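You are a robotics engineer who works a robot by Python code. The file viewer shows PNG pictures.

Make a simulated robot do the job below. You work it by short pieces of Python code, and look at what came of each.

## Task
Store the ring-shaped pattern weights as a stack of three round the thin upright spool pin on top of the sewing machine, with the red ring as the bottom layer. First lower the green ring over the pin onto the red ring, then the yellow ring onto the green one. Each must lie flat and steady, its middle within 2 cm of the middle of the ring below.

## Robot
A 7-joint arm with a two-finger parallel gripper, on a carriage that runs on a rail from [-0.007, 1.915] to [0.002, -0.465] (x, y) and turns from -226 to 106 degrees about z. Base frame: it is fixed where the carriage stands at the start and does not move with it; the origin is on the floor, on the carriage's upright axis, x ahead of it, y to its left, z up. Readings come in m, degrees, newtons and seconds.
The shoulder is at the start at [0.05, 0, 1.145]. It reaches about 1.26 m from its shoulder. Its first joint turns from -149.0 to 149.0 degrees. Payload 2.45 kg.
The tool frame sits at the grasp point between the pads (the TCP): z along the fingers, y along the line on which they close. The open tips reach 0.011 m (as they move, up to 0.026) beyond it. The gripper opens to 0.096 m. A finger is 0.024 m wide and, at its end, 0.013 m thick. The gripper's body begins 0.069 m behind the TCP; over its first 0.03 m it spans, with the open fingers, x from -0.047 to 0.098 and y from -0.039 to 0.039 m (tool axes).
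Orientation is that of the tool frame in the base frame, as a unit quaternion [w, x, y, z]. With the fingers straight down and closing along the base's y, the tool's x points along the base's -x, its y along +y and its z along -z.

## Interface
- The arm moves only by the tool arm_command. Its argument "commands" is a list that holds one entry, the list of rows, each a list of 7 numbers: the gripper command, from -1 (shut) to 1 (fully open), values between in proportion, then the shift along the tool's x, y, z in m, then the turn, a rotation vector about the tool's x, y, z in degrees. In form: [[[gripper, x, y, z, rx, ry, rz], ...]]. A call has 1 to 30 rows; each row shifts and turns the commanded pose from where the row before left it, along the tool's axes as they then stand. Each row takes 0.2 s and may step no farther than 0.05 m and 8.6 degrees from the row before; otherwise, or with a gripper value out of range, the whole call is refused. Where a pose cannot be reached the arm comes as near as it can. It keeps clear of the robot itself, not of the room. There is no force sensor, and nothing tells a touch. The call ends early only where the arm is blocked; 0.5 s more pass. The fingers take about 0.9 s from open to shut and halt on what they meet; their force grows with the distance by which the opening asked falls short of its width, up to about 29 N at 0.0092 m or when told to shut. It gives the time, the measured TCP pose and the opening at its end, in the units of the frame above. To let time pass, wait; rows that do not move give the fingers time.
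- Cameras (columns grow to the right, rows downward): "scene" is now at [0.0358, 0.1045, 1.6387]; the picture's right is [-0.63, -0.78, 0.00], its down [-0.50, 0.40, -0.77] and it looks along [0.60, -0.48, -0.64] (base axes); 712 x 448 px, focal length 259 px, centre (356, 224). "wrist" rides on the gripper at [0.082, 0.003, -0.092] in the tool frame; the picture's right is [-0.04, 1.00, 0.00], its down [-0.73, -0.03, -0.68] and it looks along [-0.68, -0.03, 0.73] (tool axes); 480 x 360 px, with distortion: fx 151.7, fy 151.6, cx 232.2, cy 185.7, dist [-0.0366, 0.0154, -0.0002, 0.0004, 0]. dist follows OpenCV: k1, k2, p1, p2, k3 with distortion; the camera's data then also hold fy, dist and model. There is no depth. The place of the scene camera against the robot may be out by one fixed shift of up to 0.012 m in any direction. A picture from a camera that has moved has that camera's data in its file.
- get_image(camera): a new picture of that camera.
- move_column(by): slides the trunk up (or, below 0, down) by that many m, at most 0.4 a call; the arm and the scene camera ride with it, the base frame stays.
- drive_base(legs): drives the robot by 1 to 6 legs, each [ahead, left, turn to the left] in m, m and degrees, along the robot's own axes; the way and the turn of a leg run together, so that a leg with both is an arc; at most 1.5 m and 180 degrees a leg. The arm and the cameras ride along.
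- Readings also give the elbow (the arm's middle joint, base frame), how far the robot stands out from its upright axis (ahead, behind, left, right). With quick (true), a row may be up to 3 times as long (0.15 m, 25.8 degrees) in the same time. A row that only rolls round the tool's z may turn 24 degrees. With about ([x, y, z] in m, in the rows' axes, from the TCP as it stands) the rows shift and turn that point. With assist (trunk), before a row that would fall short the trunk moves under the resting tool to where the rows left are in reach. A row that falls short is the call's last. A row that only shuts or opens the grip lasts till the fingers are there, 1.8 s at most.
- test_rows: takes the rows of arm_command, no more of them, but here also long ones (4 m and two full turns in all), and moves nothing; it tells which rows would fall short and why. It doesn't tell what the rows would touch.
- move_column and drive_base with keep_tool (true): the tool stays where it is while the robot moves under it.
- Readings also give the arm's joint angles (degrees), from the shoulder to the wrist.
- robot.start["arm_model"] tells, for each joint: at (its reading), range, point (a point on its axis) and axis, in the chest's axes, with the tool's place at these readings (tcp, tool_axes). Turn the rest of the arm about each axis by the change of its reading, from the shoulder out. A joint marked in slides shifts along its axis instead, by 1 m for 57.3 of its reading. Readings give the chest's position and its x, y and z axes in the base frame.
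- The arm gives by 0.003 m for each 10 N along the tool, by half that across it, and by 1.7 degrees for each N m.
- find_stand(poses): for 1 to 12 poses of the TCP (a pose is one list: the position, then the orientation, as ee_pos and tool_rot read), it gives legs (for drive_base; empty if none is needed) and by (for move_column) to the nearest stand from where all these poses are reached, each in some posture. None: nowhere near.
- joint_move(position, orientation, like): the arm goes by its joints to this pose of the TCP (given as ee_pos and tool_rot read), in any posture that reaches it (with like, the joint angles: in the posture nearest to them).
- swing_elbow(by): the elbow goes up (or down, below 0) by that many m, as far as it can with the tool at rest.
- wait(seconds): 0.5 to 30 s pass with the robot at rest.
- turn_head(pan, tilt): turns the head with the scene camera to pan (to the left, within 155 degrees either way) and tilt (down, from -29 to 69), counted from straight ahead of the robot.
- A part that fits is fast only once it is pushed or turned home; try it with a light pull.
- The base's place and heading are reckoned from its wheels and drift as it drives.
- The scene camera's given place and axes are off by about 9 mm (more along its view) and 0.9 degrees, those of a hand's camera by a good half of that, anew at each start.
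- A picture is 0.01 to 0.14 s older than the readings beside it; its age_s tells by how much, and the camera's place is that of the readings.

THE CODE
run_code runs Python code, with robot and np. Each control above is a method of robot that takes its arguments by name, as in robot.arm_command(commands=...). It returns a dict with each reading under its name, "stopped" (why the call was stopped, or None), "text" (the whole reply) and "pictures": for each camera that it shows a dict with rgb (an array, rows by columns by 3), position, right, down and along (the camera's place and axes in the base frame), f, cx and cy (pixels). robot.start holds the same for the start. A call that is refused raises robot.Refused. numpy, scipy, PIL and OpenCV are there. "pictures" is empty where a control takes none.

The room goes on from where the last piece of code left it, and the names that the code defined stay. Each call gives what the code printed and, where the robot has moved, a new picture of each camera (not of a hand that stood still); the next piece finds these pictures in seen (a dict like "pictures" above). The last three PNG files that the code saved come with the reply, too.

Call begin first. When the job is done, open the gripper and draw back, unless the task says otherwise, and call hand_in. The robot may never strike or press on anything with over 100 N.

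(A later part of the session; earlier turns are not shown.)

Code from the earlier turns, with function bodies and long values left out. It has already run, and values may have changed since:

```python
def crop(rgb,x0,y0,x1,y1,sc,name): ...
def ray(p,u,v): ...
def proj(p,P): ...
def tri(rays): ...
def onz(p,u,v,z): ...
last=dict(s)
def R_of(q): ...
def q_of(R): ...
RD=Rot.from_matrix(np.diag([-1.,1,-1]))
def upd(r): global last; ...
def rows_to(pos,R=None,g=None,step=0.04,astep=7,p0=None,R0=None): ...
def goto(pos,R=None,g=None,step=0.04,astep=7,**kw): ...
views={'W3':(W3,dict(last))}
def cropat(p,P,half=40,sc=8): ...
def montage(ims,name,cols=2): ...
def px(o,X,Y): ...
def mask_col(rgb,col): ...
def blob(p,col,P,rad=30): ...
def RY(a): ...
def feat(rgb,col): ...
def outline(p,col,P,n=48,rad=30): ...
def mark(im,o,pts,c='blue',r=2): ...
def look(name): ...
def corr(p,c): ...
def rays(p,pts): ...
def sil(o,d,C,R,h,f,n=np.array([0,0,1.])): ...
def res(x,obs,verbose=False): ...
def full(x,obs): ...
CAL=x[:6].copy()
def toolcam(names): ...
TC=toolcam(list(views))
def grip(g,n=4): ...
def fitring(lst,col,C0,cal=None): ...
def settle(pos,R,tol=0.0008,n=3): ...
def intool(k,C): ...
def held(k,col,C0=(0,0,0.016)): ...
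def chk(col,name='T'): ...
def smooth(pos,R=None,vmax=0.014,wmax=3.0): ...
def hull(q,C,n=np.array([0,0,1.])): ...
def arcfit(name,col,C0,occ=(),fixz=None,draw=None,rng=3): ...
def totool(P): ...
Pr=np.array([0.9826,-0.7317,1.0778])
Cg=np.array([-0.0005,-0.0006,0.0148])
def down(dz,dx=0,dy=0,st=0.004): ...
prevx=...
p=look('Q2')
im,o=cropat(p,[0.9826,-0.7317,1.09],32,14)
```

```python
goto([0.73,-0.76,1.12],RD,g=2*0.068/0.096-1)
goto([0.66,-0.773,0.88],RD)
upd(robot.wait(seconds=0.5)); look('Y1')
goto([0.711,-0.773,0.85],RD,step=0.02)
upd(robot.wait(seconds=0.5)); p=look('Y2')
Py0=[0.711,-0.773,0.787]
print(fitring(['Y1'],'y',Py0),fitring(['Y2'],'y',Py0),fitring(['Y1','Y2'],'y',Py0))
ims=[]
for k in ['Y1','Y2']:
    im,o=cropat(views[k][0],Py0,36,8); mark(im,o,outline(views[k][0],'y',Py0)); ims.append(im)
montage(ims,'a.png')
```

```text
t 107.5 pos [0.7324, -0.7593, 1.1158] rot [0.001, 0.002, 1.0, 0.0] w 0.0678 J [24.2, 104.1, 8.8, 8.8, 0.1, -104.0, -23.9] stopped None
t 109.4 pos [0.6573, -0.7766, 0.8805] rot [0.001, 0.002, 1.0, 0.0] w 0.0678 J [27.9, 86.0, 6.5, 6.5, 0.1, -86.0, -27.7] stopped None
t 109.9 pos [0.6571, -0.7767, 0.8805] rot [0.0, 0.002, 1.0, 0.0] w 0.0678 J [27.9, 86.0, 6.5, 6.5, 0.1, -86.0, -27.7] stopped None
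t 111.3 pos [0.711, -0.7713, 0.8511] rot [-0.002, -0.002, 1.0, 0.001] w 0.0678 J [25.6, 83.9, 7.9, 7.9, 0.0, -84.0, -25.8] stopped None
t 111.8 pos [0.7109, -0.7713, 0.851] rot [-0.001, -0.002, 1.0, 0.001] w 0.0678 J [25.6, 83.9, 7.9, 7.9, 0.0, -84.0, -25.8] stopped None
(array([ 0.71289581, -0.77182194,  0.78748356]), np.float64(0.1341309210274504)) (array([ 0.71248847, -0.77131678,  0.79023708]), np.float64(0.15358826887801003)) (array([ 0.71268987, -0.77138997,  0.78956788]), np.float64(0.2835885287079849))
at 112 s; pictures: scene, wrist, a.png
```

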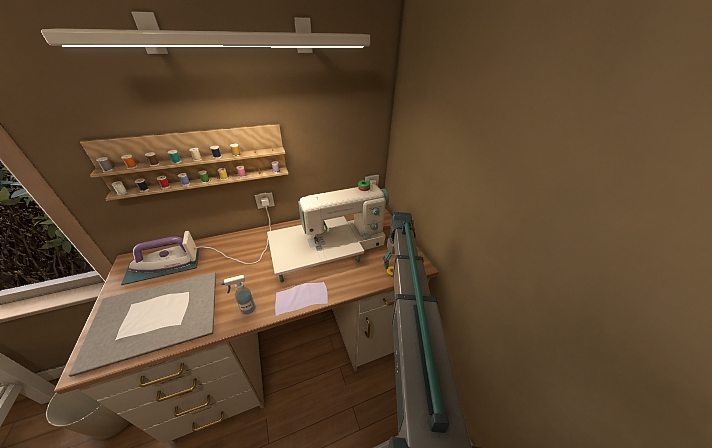

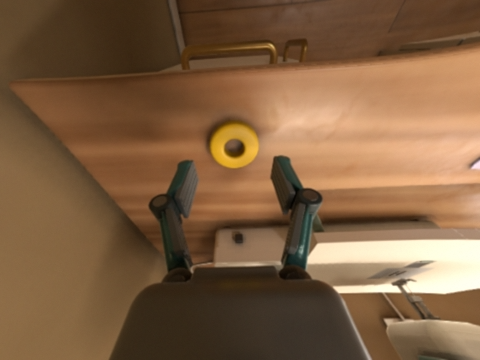

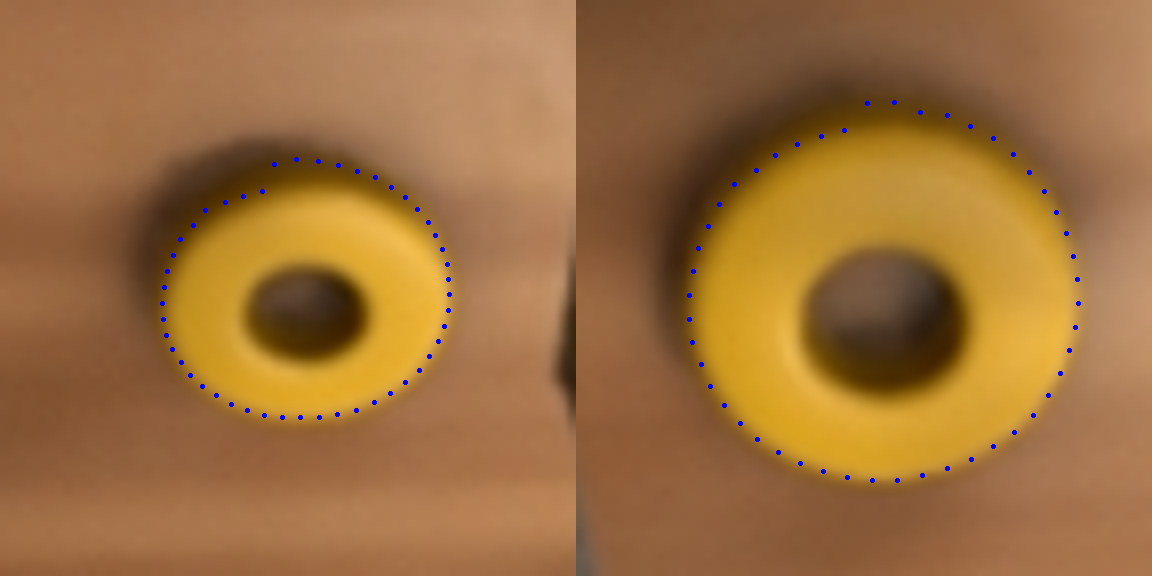

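```python
goto([0.7127,-0.7715,0.825],RD,step=0.01)
look('Y3'); Ch,e=held('Y3','y',(0,0,0.036)); print(Ch,e)
down(last['ee_pos'][2]-0.807,Ch[0]+0.0003,Ch[1]+0.0005)
p=chk('y','Y4')
crop(p['rgb'],160,100,320,250,6,'a.png')
```

```text
t 112.9 pos [0.7142, -0.7716, 0.8243] rot [-0.002, -0.002, 1.0, 0.001] w 0.0678 J [25.5, 81.9, 8.1, 8.1, 0.0, -82.0, -25.7] stopped None
[-0.00050709 -0.0001218   0.03844944] 0.20272155413133985
t 114.4 pos [0.714, -0.7722, 0.8064] rot [-0.001, -0.002, 1.0, 0.001] w 0.0678 J [25.5, 80.6, 8.2, 8.2, 0.0, -80.7, -25.7] stopped None
  in hand [ 1.4  0.6 19.8] 0.24
at 114 s; pictures: scene, wrist, a.png
```

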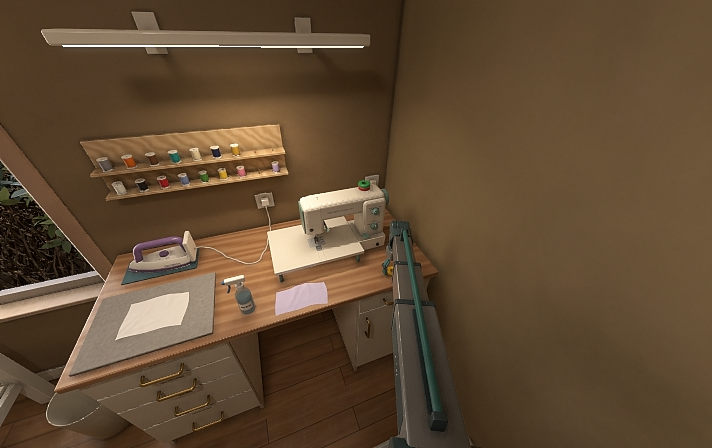

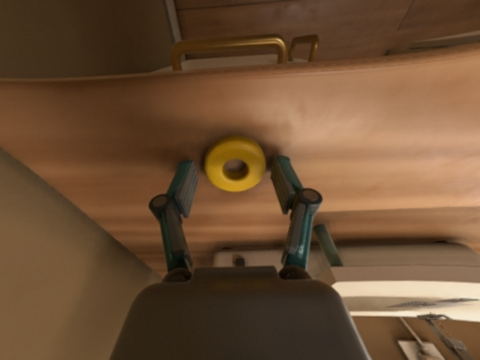

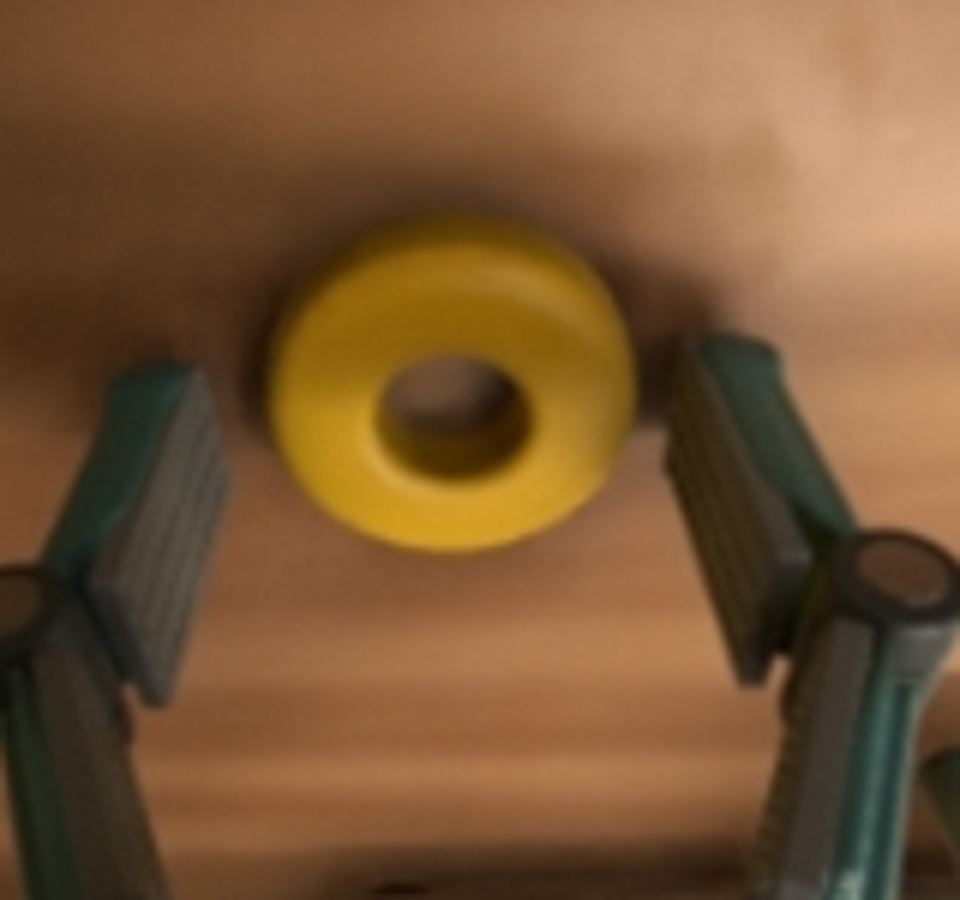

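```python
q=corr(TC,CAL)
def holept(X,Y,z,o=(160,100,6)):
    return onz(q,*px(o,X,Y),z)
hg=holept(447,458,0.0078); hy=holept(455,418,0.0078+0.0028); print(hg,hy)
d=hy-hg
down(0.0035,d[0],d[1],st=0.0012)
grip(2*0.060/0.096-1,2)
p=chk('y','Y5')
crop(p['rgb'],160,100,320,250,6,'a.png')
```

```text
[ 0.00052798 -0.00039755  0.0078    ] [0.00538204 0.00099729 0.0106    ]
t 115.3 pos [0.709, -0.7696, 0.8043] rot [-0.001, -0.002, 1.0, 0.001] w 0.0678 J [25.5, 80.3, 8.0, 8.0, 0.0, -80.4, -25.7] stopped None
t 116.0 pos [0.7089, -0.7696, 0.8042] rot [0.001, 0.002, 1.0, 0.0] w 0.0594 J [25.5, 80.3, 8.0, 8.0, 0.0, -80.4, -25.2] stopped None
  in hand [-6.3 -3.  18.5] 0.28
at 116 s; pictures: scene, wrist, a.png
```

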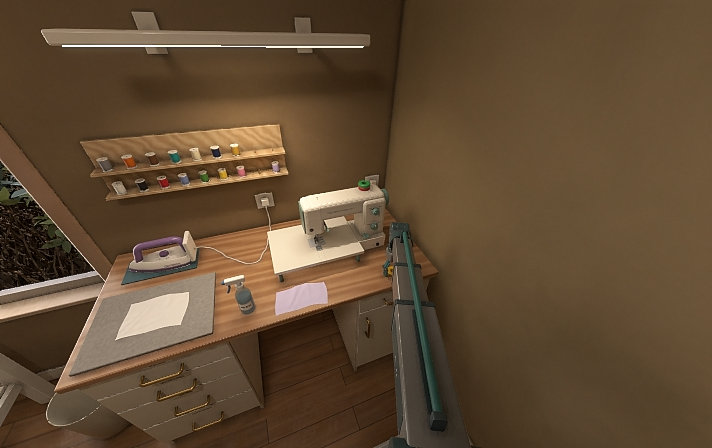

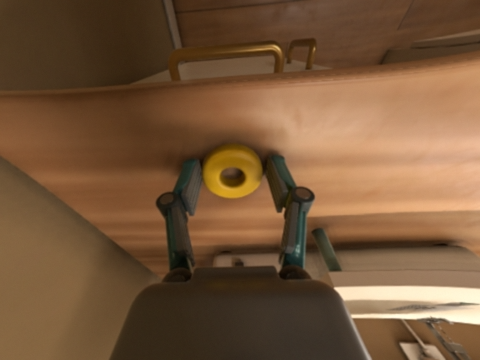

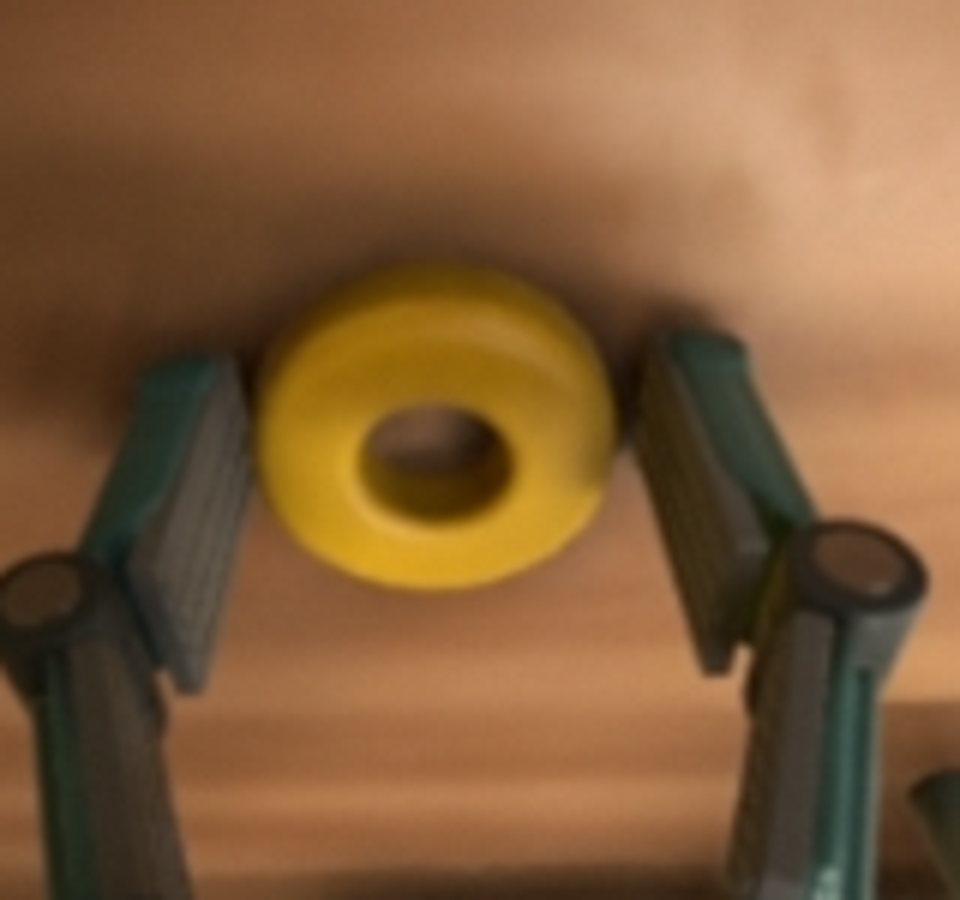

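```python
def holec(p,box=(220,160,250,192)):
    a=p['rgb'][box[1]:box[3],box[0]:box[2]].astype(float)
    f=a[...,1]-0.8*a[...,2]
    thr=0.5*(np.percentile(f,85)+np.percentile(f,8))
    w=np.clip(thr-f,0,None); w=np.minimum(w,np.percentile(w[w>0],25))
    yy,xx=np.mgrid[box[1]:box[3],box[0]:box[2]]
    return np.round([(w*xx).sum()/w.sum(),(w*yy).sum()/w.sum()],2)
print(holec(views['Y5'][0]))
down(0.0,-0.0012,-0.0015)
p=look('Y6'); print(holec(p))
for i in range(3):
    z0=last['ee_pos'][2]
    down(0.001); p=look('Y6'); print(holec(p),held('Y6','y'))
    if z0-last['ee_pos'][2]<0.0004: break
crop(p['rgb'],160,100,320,250,6,'a.png')
```

```text
[232.87 175.92]
t 116.7 pos [0.7116, -0.7709, 0.8048] rot [0.001, 0.002, 1.0, 0.0] w 0.0594 J [25.5, 80.3, 8.1, 8.1, 0.0, -80.4, -25.3] stopped None
[234.49 174.5 ]
t 117.2 pos [0.7106, -0.7702, 0.8041] rot [0.001, 0.002, 1.0, 0.0] w 0.0594 J [25.5, 80.3, 8.1, 8.1, 0.0, -80.3, -25.3] stopped None
[234.7  175.03] (array([-0.00066295, -0.00068597,  0.01409521]), np.float64(0.1439785780935332))
t 117.6 pos [0.7103, -0.7701, 0.8037] rot [0.001, 0.002, 1.0, 0.0] w 0.0594 J [25.5, 80.2, 8.1, 8.1, 0.0, -80.2, -25.3] stopped None
[234.61 175.52] (array([-0.00498527, -0.00057906,  0.01705558]), np.float64(0.3567437407621429))
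t 117.8 pos [0.7101, -0.7703, 0.8026] rot [0.001, 0.002, 1.0, 0.0] w 0.0594 J [25.5, 80.2, 8.0, 8.0, 0.0, -80.2, -25.3] stopped None
[234.55 175.95] (array([-0.00552998, -0.00078021,  0.01706542]), np.float64(0.3792015732835494))
at 118 s; pictures: scene, wrist, a.png
```

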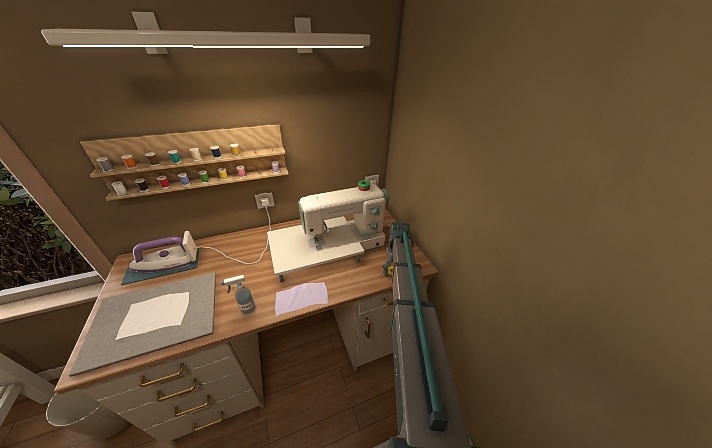

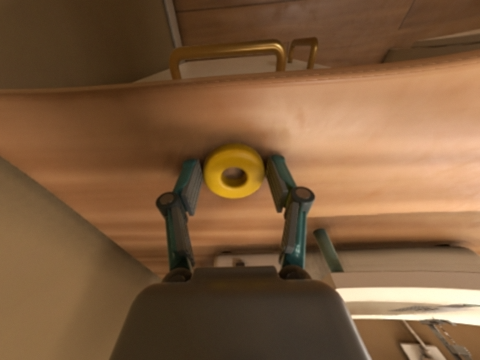

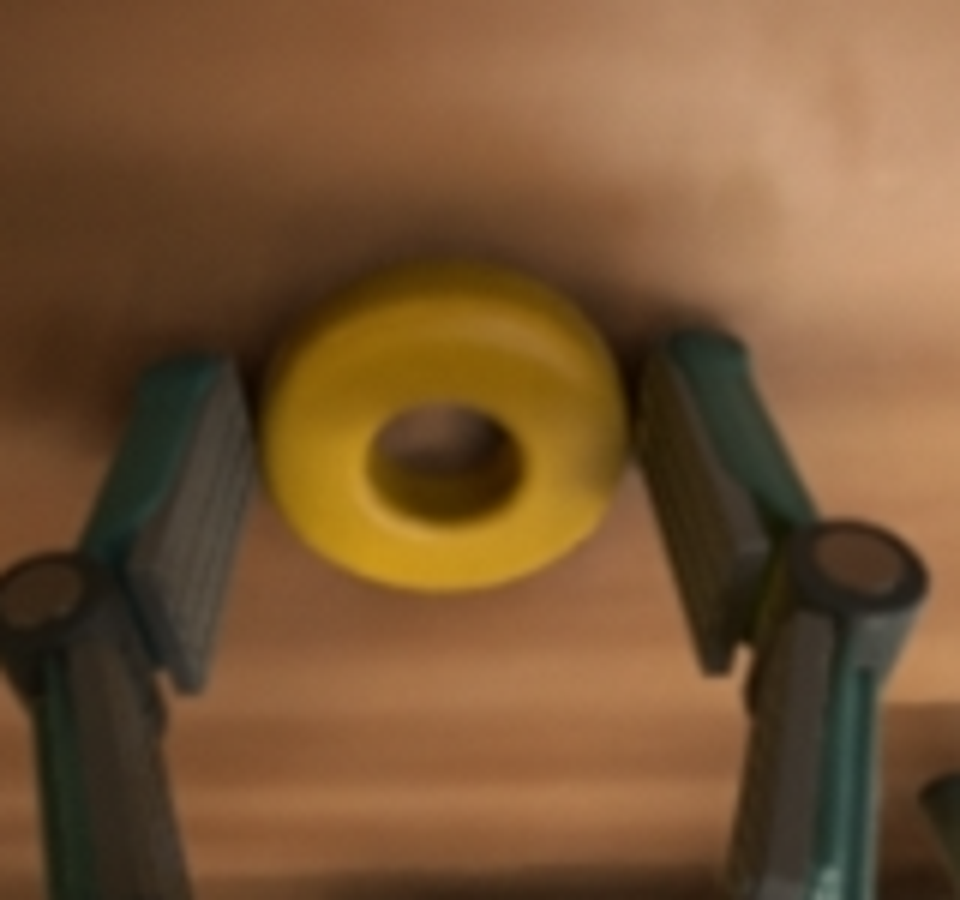

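```python
grip(2*0.050/0.096-1,2)
grip(-1,2)
p=look('Y7'); print(holec(p)); crop(p['rgb'],160,100,320,250,6,'a.png')
upd(robot.arm_command(commands=[[[-1,0,0,-0.002,0,0,0]]*5])); print(holec(look('T')))
upd(robot.wait(seconds=2)); print(holec(look('T')))
upd(robot.arm_command(commands=[[[-1,0,0,-0.015,0,0,0],[-1,0,0,0.015,0,0,0]]*2])); print(holec(look('T')))
upd(robot.arm_command(commands=[[[-1,-0.012,0.012,0,0,0,5],[-1,0.012,-0.012,0,0,0,-5]]*2])); p=chk('y','Y8'); print(holec(p))
crop(p['rgb'],160,100,320,250,6,'b.png')
```

```text
t 118.8 pos [0.7108, -0.771, 0.8042] rot [0.001, 0.002, 1.0, 0.0] w 0.052 J [25.5, 80.3, 8.0, 8.0, 0.0, -80.3, -25.3] stopped None
t 119.8 pos [0.7108, -0.771, 0.8043] rot [0.001, 0.002, 1.0, 0.0] w 0.052 J [25.5, 80.3, 8.0, 8.0, 0.0, -80.3, -25.3] stopped None
[235.05 174.93]
t 121.1 pos [0.711, -0.7704, 0.8104] rot [0.001, 0.002, 1.0, 0.0] w 0.052 J [25.5, 80.8, 8.0, 8.0, 0.0, -80.8, -25.3] stopped None
[235.08 174.81]
t 123.1 pos [0.7111, -0.7704, 0.8105] rot [0.001, 0.002, 1.0, 0.0] w 0.052 J [25.5, 80.8, 8.0, 8.0, 0.0, -80.8, -25.3] stopped None
[235.03 174.76]
t 124.4 pos [0.7093, -0.7698, 0.8122] rot [0.001, 0.002, 1.0, 0.0] w 0.052 J [25.6, 80.9, 8.0, 8.0, 0.0, -80.9, -25.3] stopped None
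[235.1  174.77]
t 125.7 pos [0.7068, -0.7673, 0.8121] rot [0.0, 0.003, 1.0, -0.001] w 0.052 J [25.4, 80.9, 7.9, 7.9, -0.1, -80.8, -25.1] stopped None
  in hand [-2.5 -0.7 16.2] 0.19
[235.09 174.77]
at 126 s; pictures: scene, wrist, a.png, b.png
```

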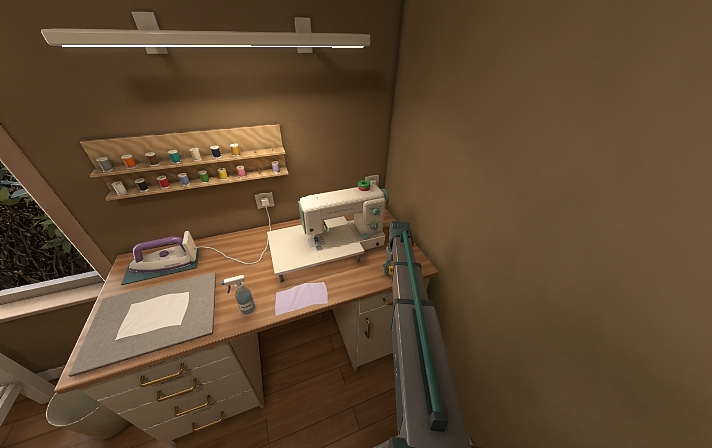

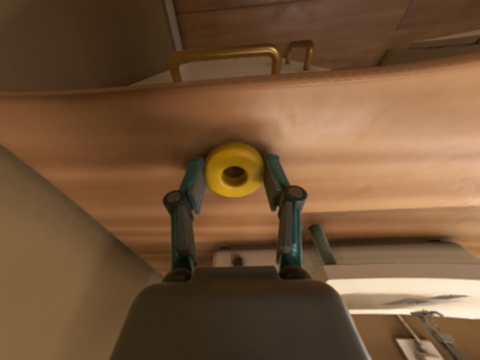

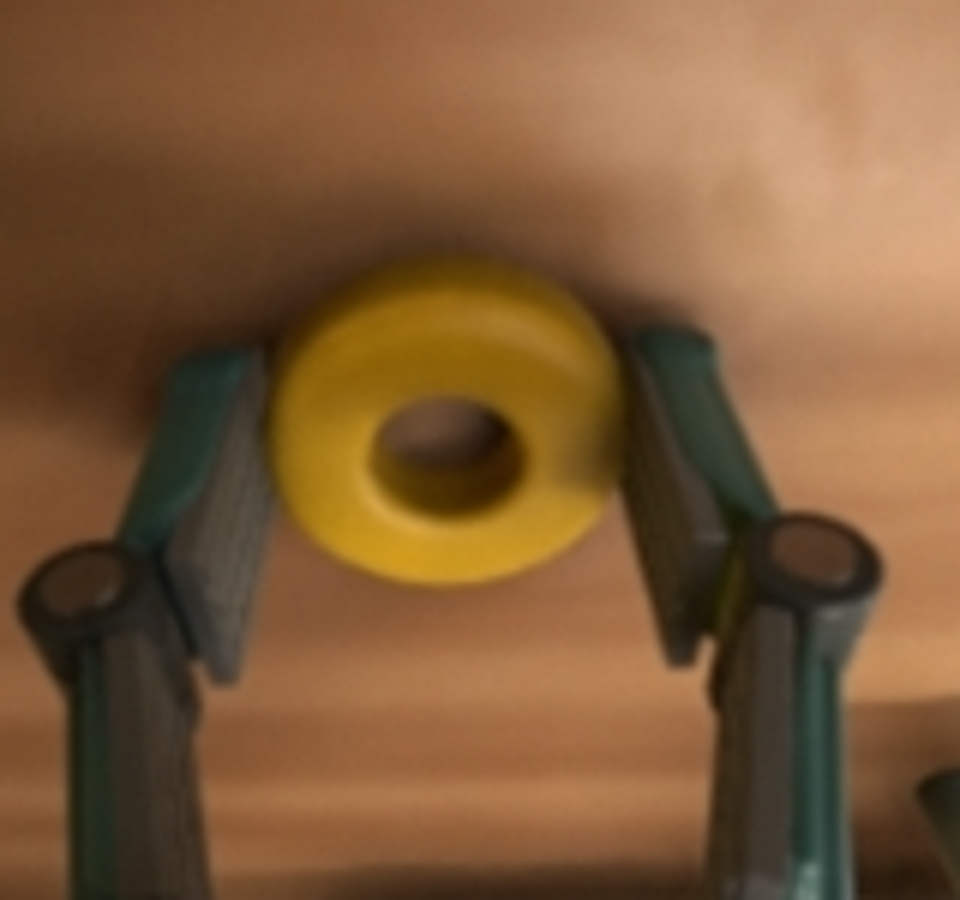

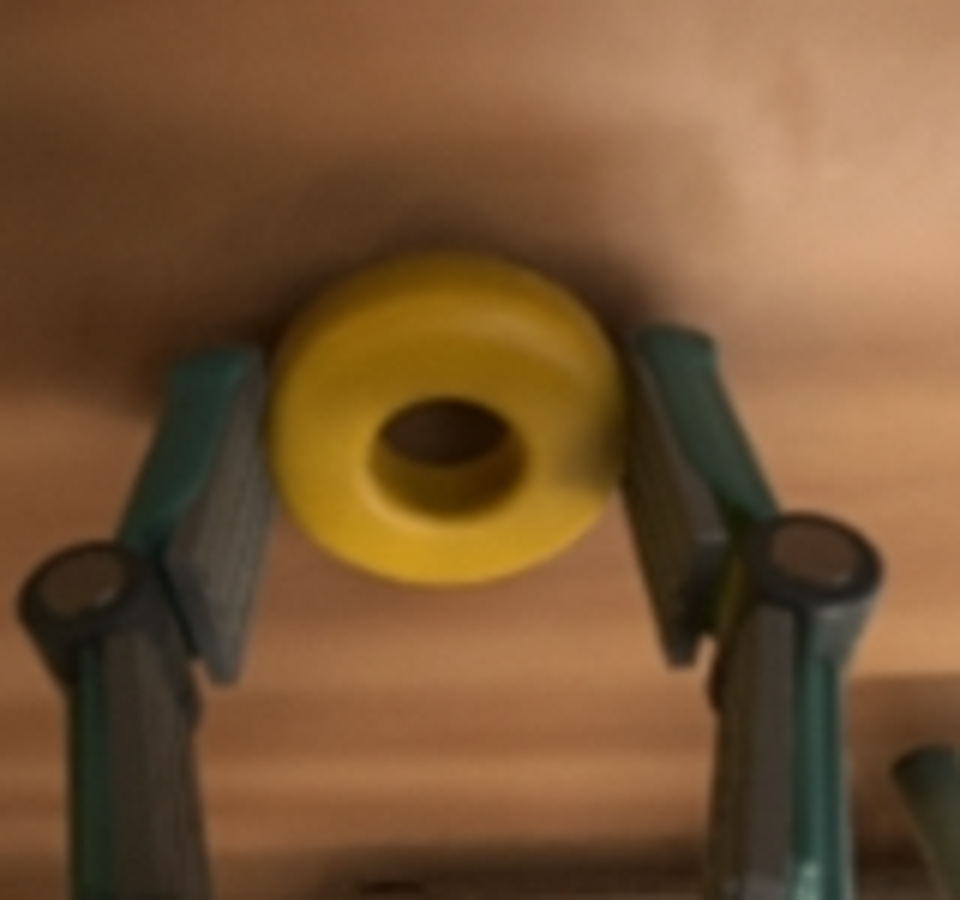

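```python
smooth([0.77,-0.76,0.815],RD); print(holec(look('T')))
for i in range(2):
    upd(robot.arm_command(commands=[[[-1,0,0.008,-0.027,0,0,-5]]])); print(holec(look('T')))
    assert last['width']>0.05
    upd(robot.arm_command(commands=[[[-1,0,-0.008,0.027,0,0,5]]])); print(holec(look('T')))
upd(robot.wait(seconds=4)); p=look('T'); print(holec(p))
crop(p['rgb'],160,100,320,250,6,'b.png')
```

```text
t 127.7 pos [0.7707, -0.7608, 0.8138] rot [-0.001, -0.004, 1.0, 0.0] w 0.052 J [23.0, 81.6, 9.5, 9.5, -0.2, -81.7, -23.3] stopped None
[235.09 174.72]
t 128.4 pos [0.7702, -0.7529, 0.8405] rot [-0.003, -0.045, 0.999, -0.001] w 0.052 J [22.4, 83.6, 9.2, 9.2, -0.2, -83.7, -27.7] stopped None
[235.34 174.96]
t 129.0 pos [0.7722, -0.7609, 0.8141] rot [-0.003, -0.001, 1.0, 0.0] w 0.052 J [23.0, 81.8, 9.5, 9.5, -0.1, -81.9, -23.2] stopped None
[235.09 174.7 ]
t 129.8 pos [0.7733, -0.7548, 0.8425] rot [-0.002, -0.046, 0.999, -0.001] w 0.052 J [22.5, 83.7, 9.3, 9.3, -0.2, -83.8, -27.7] stopped None
[235.34 174.95]
t 130.6 pos [0.772, -0.7627, 0.816] rot [-0.002, -0.001, 1.0, -0.001] w 0.052 J [23.1, 81.9, 9.5, 9.5, -0.1, -82.0, -23.2] stopped None
[235.14 174.69]
t 134.6 pos [0.7721, -0.7628, 0.8159] rot [-0.002, -0.002, 1.0, -0.001] w 0.052 J [23.1, 81.9, 9.5, 9.5, -0.2, -82.0, -23.2] stopped None
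[235.11 174.7 ]
at 135 s; pictures: scene, wrist, b.png
```

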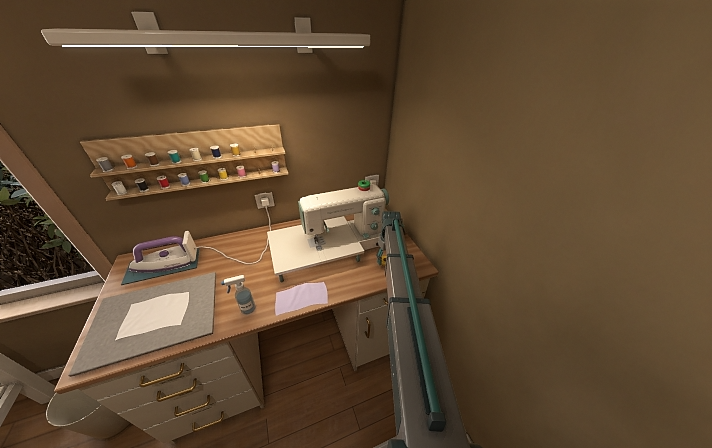

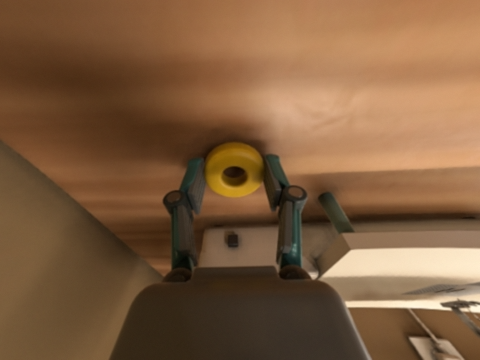

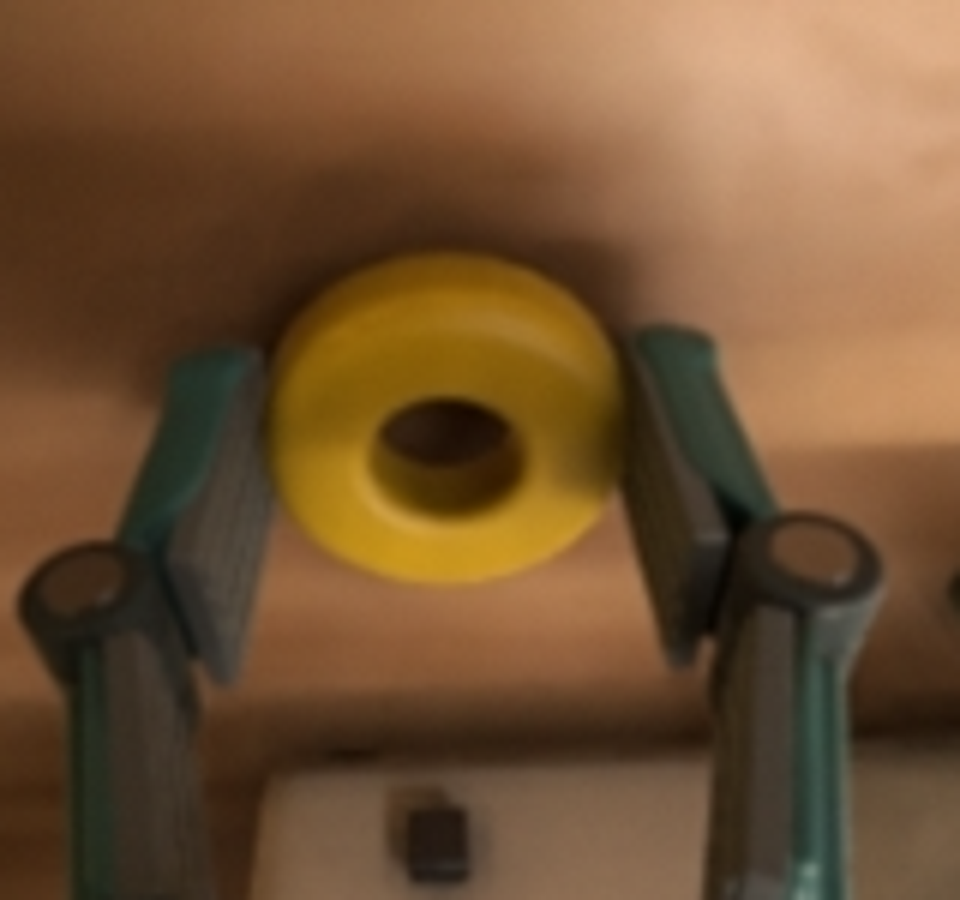

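```python
for P in [[0.768,-0.757,0.89],[0.768,-0.75,0.98],[0.775,-0.742,1.075],[0.80,-0.735,1.165],[0.9825,-0.7317,1.167]]:
    smooth(P,RD,vmax=0.012)
    assert last['width']>0.05
    p=chk('y','Z1')
upd(robot.wait(seconds=0.5)); p=look('Z1')
Cy=np.array([-0.0007,-0.0006,0.0148]); Pg2=np.array([0.9835,-0.7318,1.0919])
print('pred',totool(Pg2)); print(arcfit('Z1','g',totool(Pg2),[Cy],fixz=totool(Pg2)[2],draw='a.png'))
```

```text
t 137.0 pos [0.7674, -0.7553, 0.888] rot [-0.002, -0.002, 1.0, -0.001] w 0.052 J [22.7, 87.0, 9.1, 9.1, -0.2, -87.1, -22.9] stopped None
  in hand [-1.7 -0.6 15.5] 0.13
t 139.9 pos [0.7681, -0.7487, 0.98] rot [0.003, 0.002, 1.0, 0.001] w 0.052 J [22.4, 93.8, 9.0, 9.0, 0.4, -93.5, -22.2] stopped None
  in hand [-1.5 -0.7 15.5] 0.3
t 142.8 pos [0.7734, -0.744, 1.0749] rot [0.0, 0.002, 1.0, 0.004] w 0.052 J [21.8, 100.7, 9.5, 9.5, 0.3, -100.9, -21.6] stopped None
  in hand [-2.5 -0.4 16. ] 0.19
t 145.7 pos [0.8005, -0.7333, 1.1648] rot [-0.002, -0.002, 1.0, -0.002] w 0.052 J [20.4, 106.4, 10.7, 10.7, -0.2, -106.6, -20.7] stopped None
  in hand [-2.  -0.3 16. ] 0.23
t 150.9 pos [0.9824, -0.7326, 1.1677] rot [0.002, -0.003, 1.0, -0.003] w 0.052 J [16.6, 103.9, 15.4, 15.4, -0.2, -103.5, -16.9] stopped None
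  in hand [-2.6 -0.6 16.2] 0.24
t 151.4 pos [0.9824, -0.7325, 1.1679] rot [0.002, -0.003, 1.0, -0.003] w 0.052 J [16.5, 103.9, 15.4, 15.4, -0.2, -103.5, -16.9] stopped None
pred [-0.00080155  0.00115029  0.07599825]
(array([-0.0001,  0.0011,  0.076 ]), 0.13, 37)
at 151 s; pictures: scene, wrist, a.png
```

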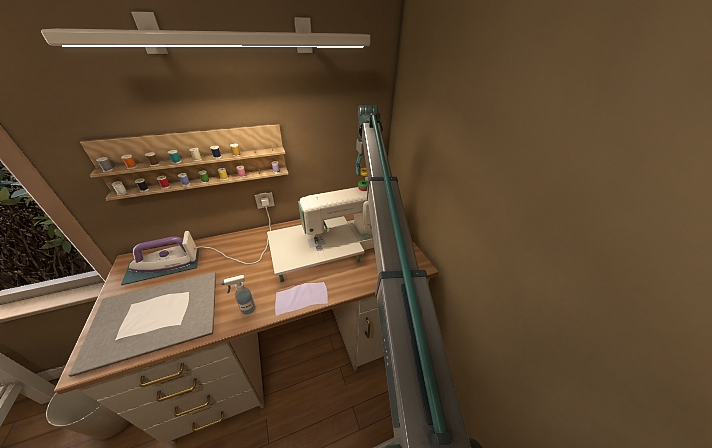

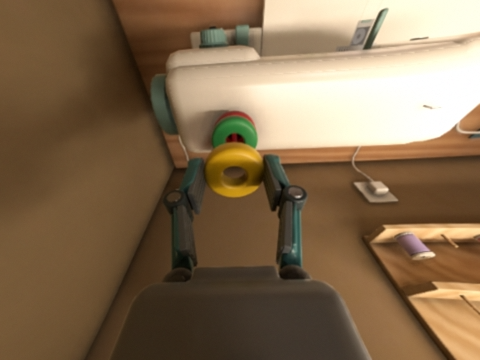

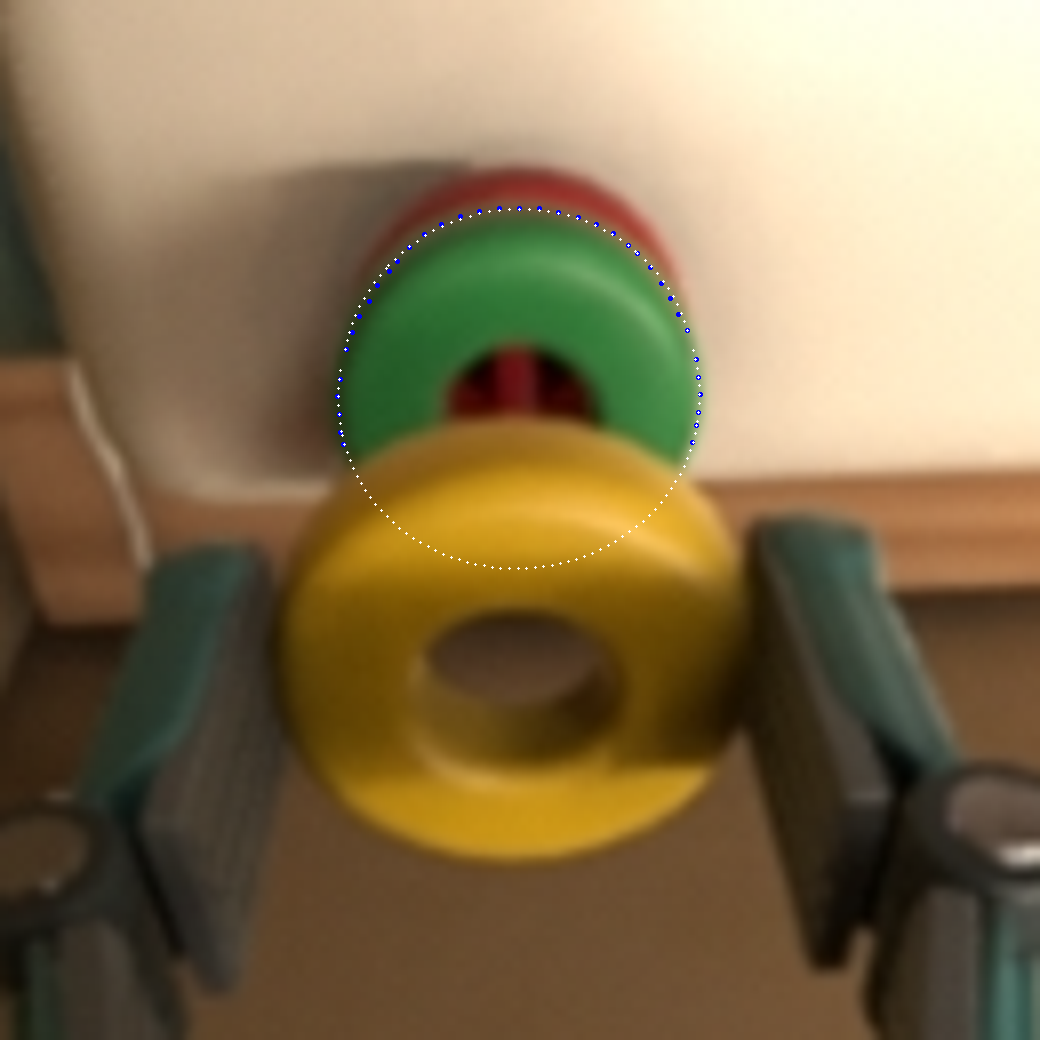

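```python
down(0.030,0.001,0.0014)
look('Z2'); print('pred',totool(Pg2)); a=arcfit('Z2','g',totool(Pg2),[Cy],fixz=totool(Pg2)[2],draw='a.png'); print(a)
e=a[0][:2]-Cy[:2]; assert np.linalg.norm(e)<0.004
down(last['ee_pos'][2]-1.1255,e[0]*0.7,e[1]*0.7,st=0.003)
look('Z3'); print('pred',totool(Pg2)); print(arcfit('Z3','g',totool(Pg2),[Cy],fixz=totool(Pg2)[2],draw='b.png'))
```

```text
t 153.3 pos [0.983, -0.7314, 1.1388] rot [0.002, -0.003, 1.0, -0.003] w 0.052 J [16.4, 102.2, 15.2, 15.2, -0.2, -101.9, -16.8] stopped None
pred [-0.00031083 -0.00012102  0.04690318]
(array([-0.0003, -0.0013,  0.0469]), 0.16, 29)
t 154.7 pos [0.9814, -0.7305, 1.1239] rot [0.001, -0.003, 1.0, -0.003] w 0.052 J [16.5, 101.5, 15.1, 15.1, -0.2, -101.2, -16.8] stopped None
pred [-0.00202873 -0.00112035  0.03201139]
(array([-0.0001, -0.0005,  0.032 ]), 0.15, 25)
at 155 s; pictures: scene, wrist, a.png, b.png
```

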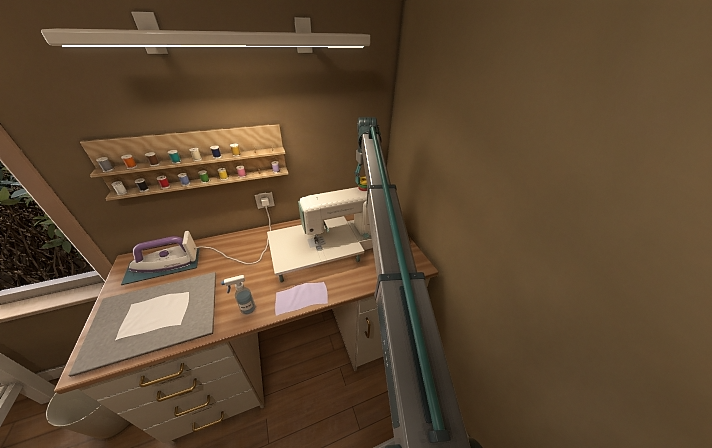

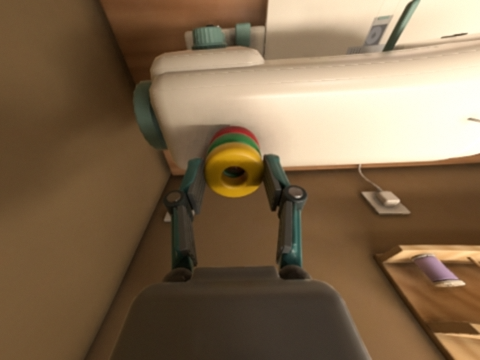

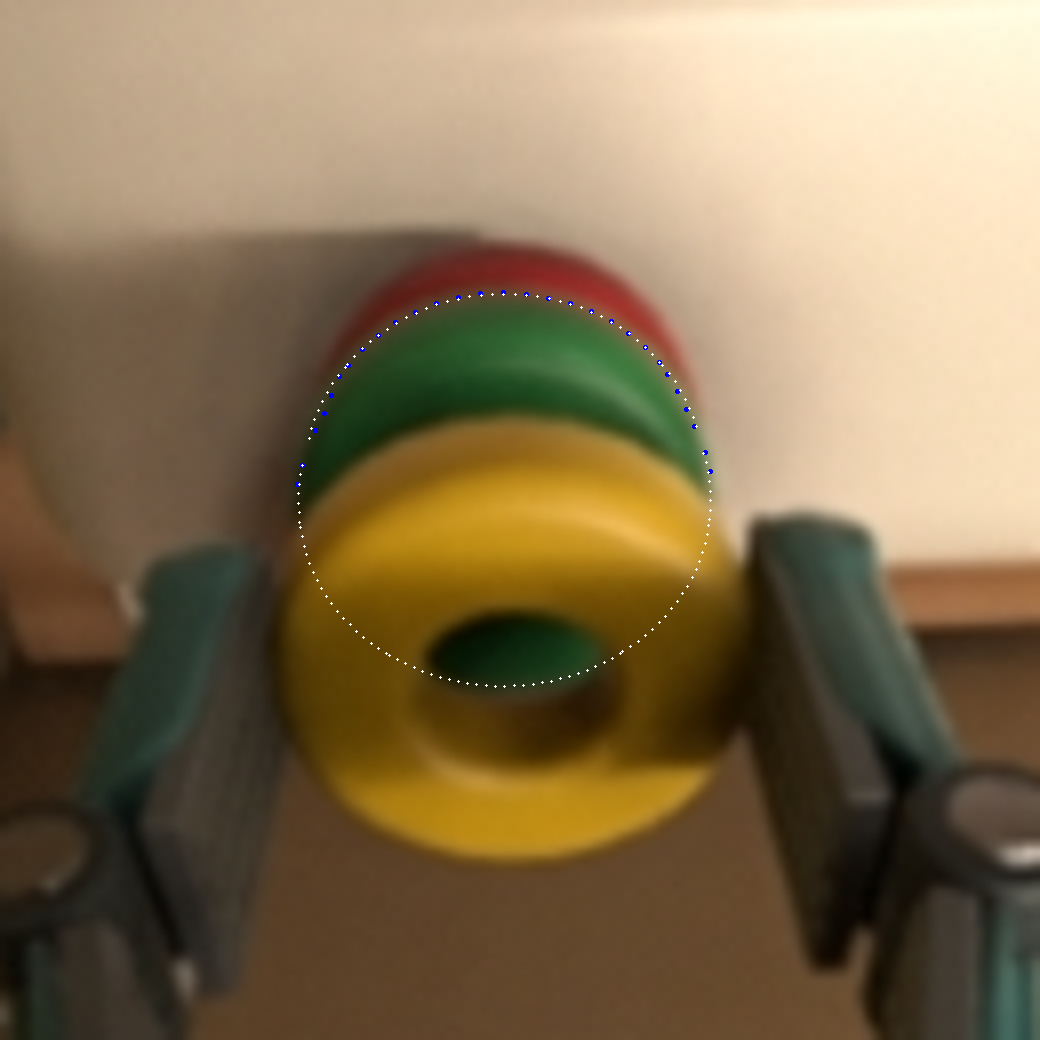

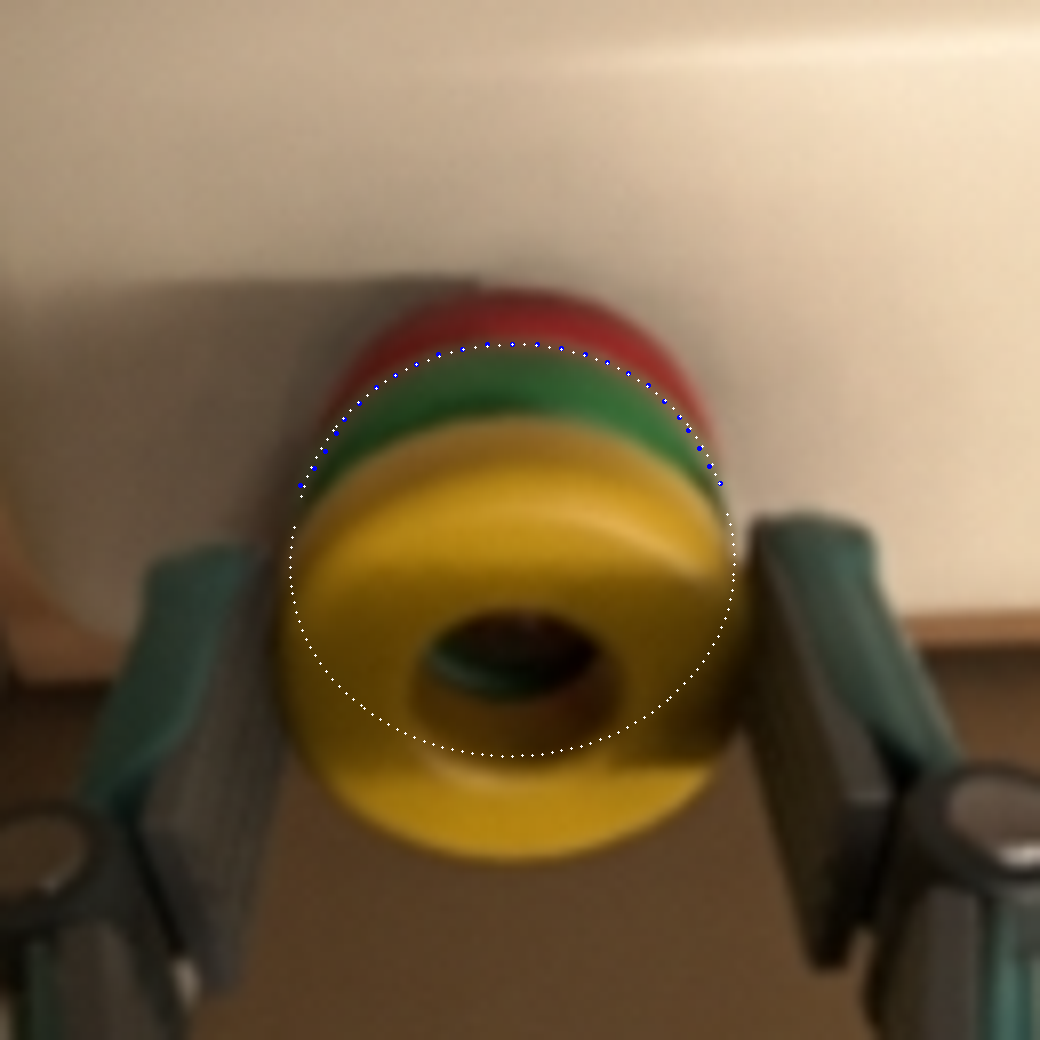

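```python
for i in range(4):
    z0=last['ee_pos'][2]
    down(0.001)
    p=look('Z4'); print(round(totool(Pg2)[2],4),arcfit('Z4','g',[-0.0005,-0.0007,0.030],[Cy],fixz=0.030))
    if i>=2 and z0-last['ee_pos'][2]<0.0005: break
crop(p['rgb'],170,90,300,220,8,'a.png')
```

```text
t 155.3 pos [0.9819, -0.7315, 1.1236] rot [0.001, -0.003, 1.0, -0.003] w 0.052 J [16.5, 101.4, 15.1, 15.1, -0.2, -101.1, -16.8] stopped None
0.0317 (array([ 0.0001, -0.0005,  0.03  ]), 0.18, 24)
t 155.8 pos [0.9827, -0.7318, 1.123] rot [0.002, -0.003, 1.0, -0.003] w 0.052 J [16.5, 101.3, 15.1, 15.1, -0.2, -101.0, -16.8] stopped None
0.0311 (array([-0.0003, -0.0005,  0.03  ]), 0.09, 23)
t 156.3 pos [0.9829, -0.731, 1.1214] rot [0.002, -0.003, 1.0, -0.003] w 0.052 J [16.4, 101.3, 15.1, 15.1, -0.2, -101.0, -16.8] stopped None
0.0295 (array([-0.0003, -0.0012,  0.03  ]), 0.1, 23)
t 156.7 pos [0.9829, -0.7309, 1.1213] rot [0.002, -0.003, 1.0, -0.002] w 0.052 J [16.5, 101.3, 15.1, 15.1, -0.1, -101.0, -16.8] stopped None
0.0294 (array([-0.0003, -0.0013,  0.03  ]), 0.09, 23)
at 157 s; pictures: scene, wrist, a.png
```

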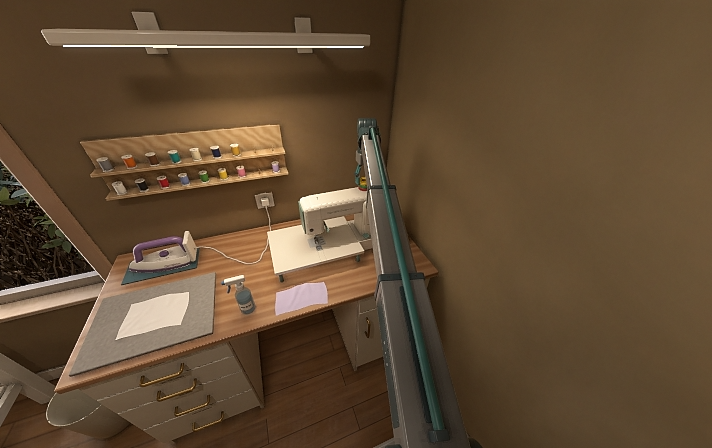

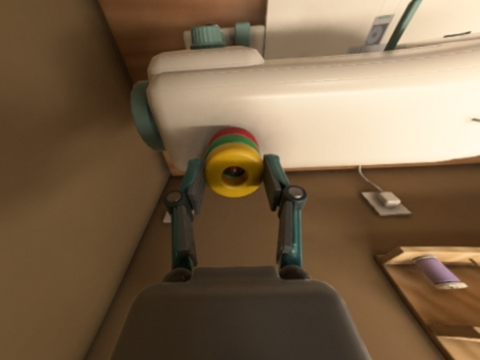

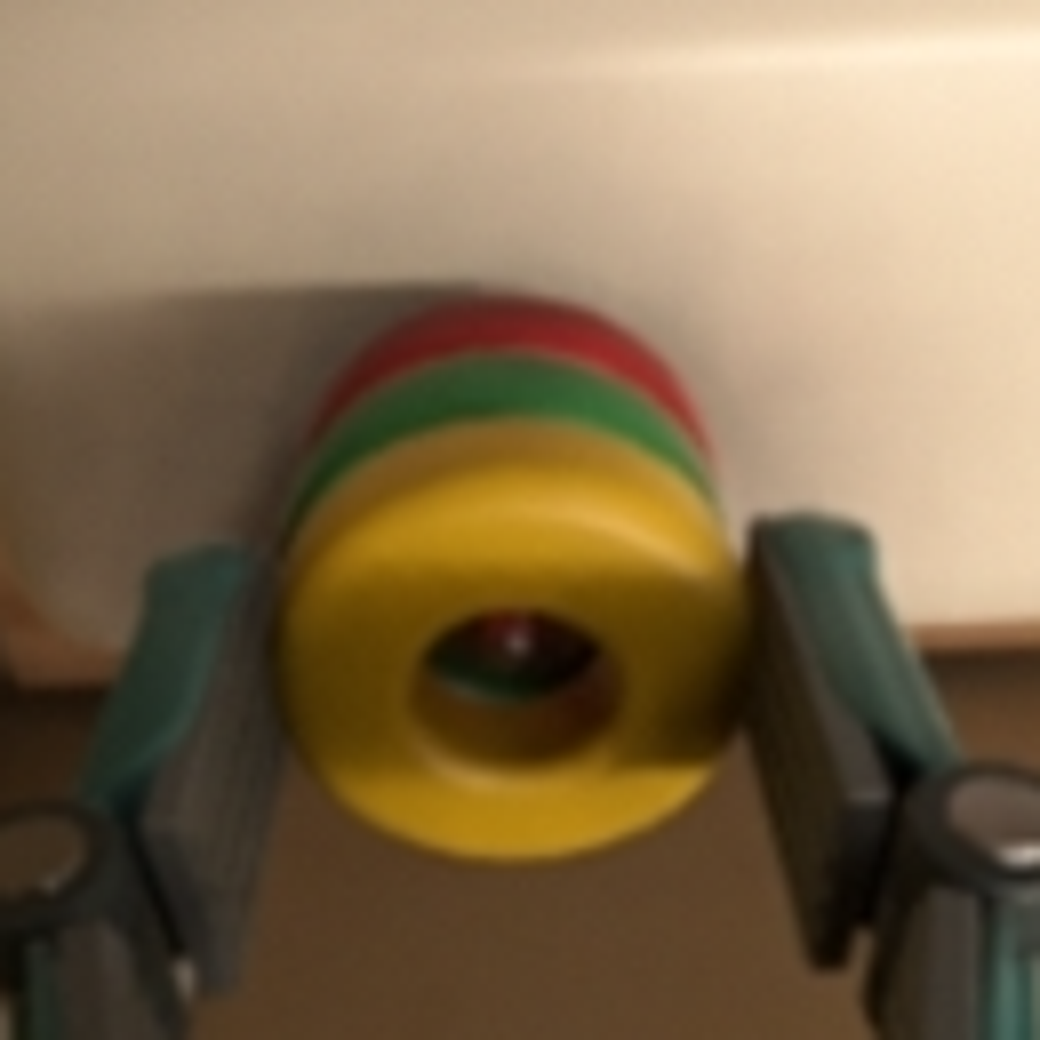

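```python
grip(2*0.057/0.096-1,3)
grip(2*0.074/0.096-1,2)
down(-0.055,st=0.01)
Py=[0.983,-0.7317,1.106]
goto([1.01,-0.73,1.185],RD,g=1.0,step=0.02)
p=look('E1'); print('yellow',fitring(['E1'],'y',Py))
im,o=cropat(p,Py,40,12); im.save('a.png')
goto([0.88,-0.73,1.18],RD,step=0.03)
goto([0.80,-0.73,1.10],RD,step=0.03)
upd(robot.wait(seconds=3))
p=look('E2'); print('yellow',fitring(['E2'],'y',Py))
im,o=cropat(p,[0.983,-0.7317,1.092],30,16); 
q2=corr(p,CAL)
for C,c in [(Pr,'white'),(Pg2,'cyan'),(np.array(Py),'blue')]: mark(im,o,hull(q2,C),c,1)
im.save('b.png')
```

```text
t 157.8 pos [0.9823, -0.7318, 1.1191] rot [0.001, -0.003, 1.0, -0.002] w 0.0576 J [16.5, 101.2, 15.1, 15.1, -0.1, -100.9, -16.8] stopped None
t 158.7 pos [0.9823, -0.7318, 1.1191] rot [0.001, -0.003, 1.0, -0.002] w 0.0745 J [16.5, 101.2, 15.1, 15.1, -0.1, -100.9, -16.8] stopped None
t 160.4 pos [0.9815, -0.7319, 1.175] rot [0.002, -0.003, 1.0, -0.002] w 0.0745 J [16.5, 104.3, 15.5, 15.5, -0.1, -104.0, -16.8] stopped None
t 161.3 pos [1.0094, -0.7305, 1.1842] rot [0.003, 0.003, 1.0, -0.002] w 0.0957 J [16.0, 104.4, 16.3, 16.3, -0.1, -104.2, -15.8] stopped None
yellow (array([ 0.98475433, -0.73186657,  1.10588347]), np.float64(0.19340424909889897))
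t 162.9 pos [0.8794, -0.7298, 1.1802] rot [-0.001, 0.001, 1.0, 0.001] w 0.0957 J [18.3, 106.1, 12.8, 12.8, -0.1, -106.3, -18.1] stopped None
t 164.2 pos [0.8021, -0.728, 1.102] rot [-0.001, -0.002, 1.0, 0.002] w 0.0957 J [20.1, 102.3, 10.3, 10.3, 0.3, -102.5, -20.2] stopped None
t 167.2 pos [0.8021, -0.7279, 1.1021] rot [-0.002, -0.002, 1.0, 0.002] w 0.0957 J [20.1, 102.3, 10.3, 10.3, 0.3, -102.5, -20.2] stopped None
yellow (array([ 0.98120377, -0.7317898 ,  1.1051304 ]), np.float64(0.6584528189253183))
at 167 s; pictures: scene, wrist, a.png, b.png
```

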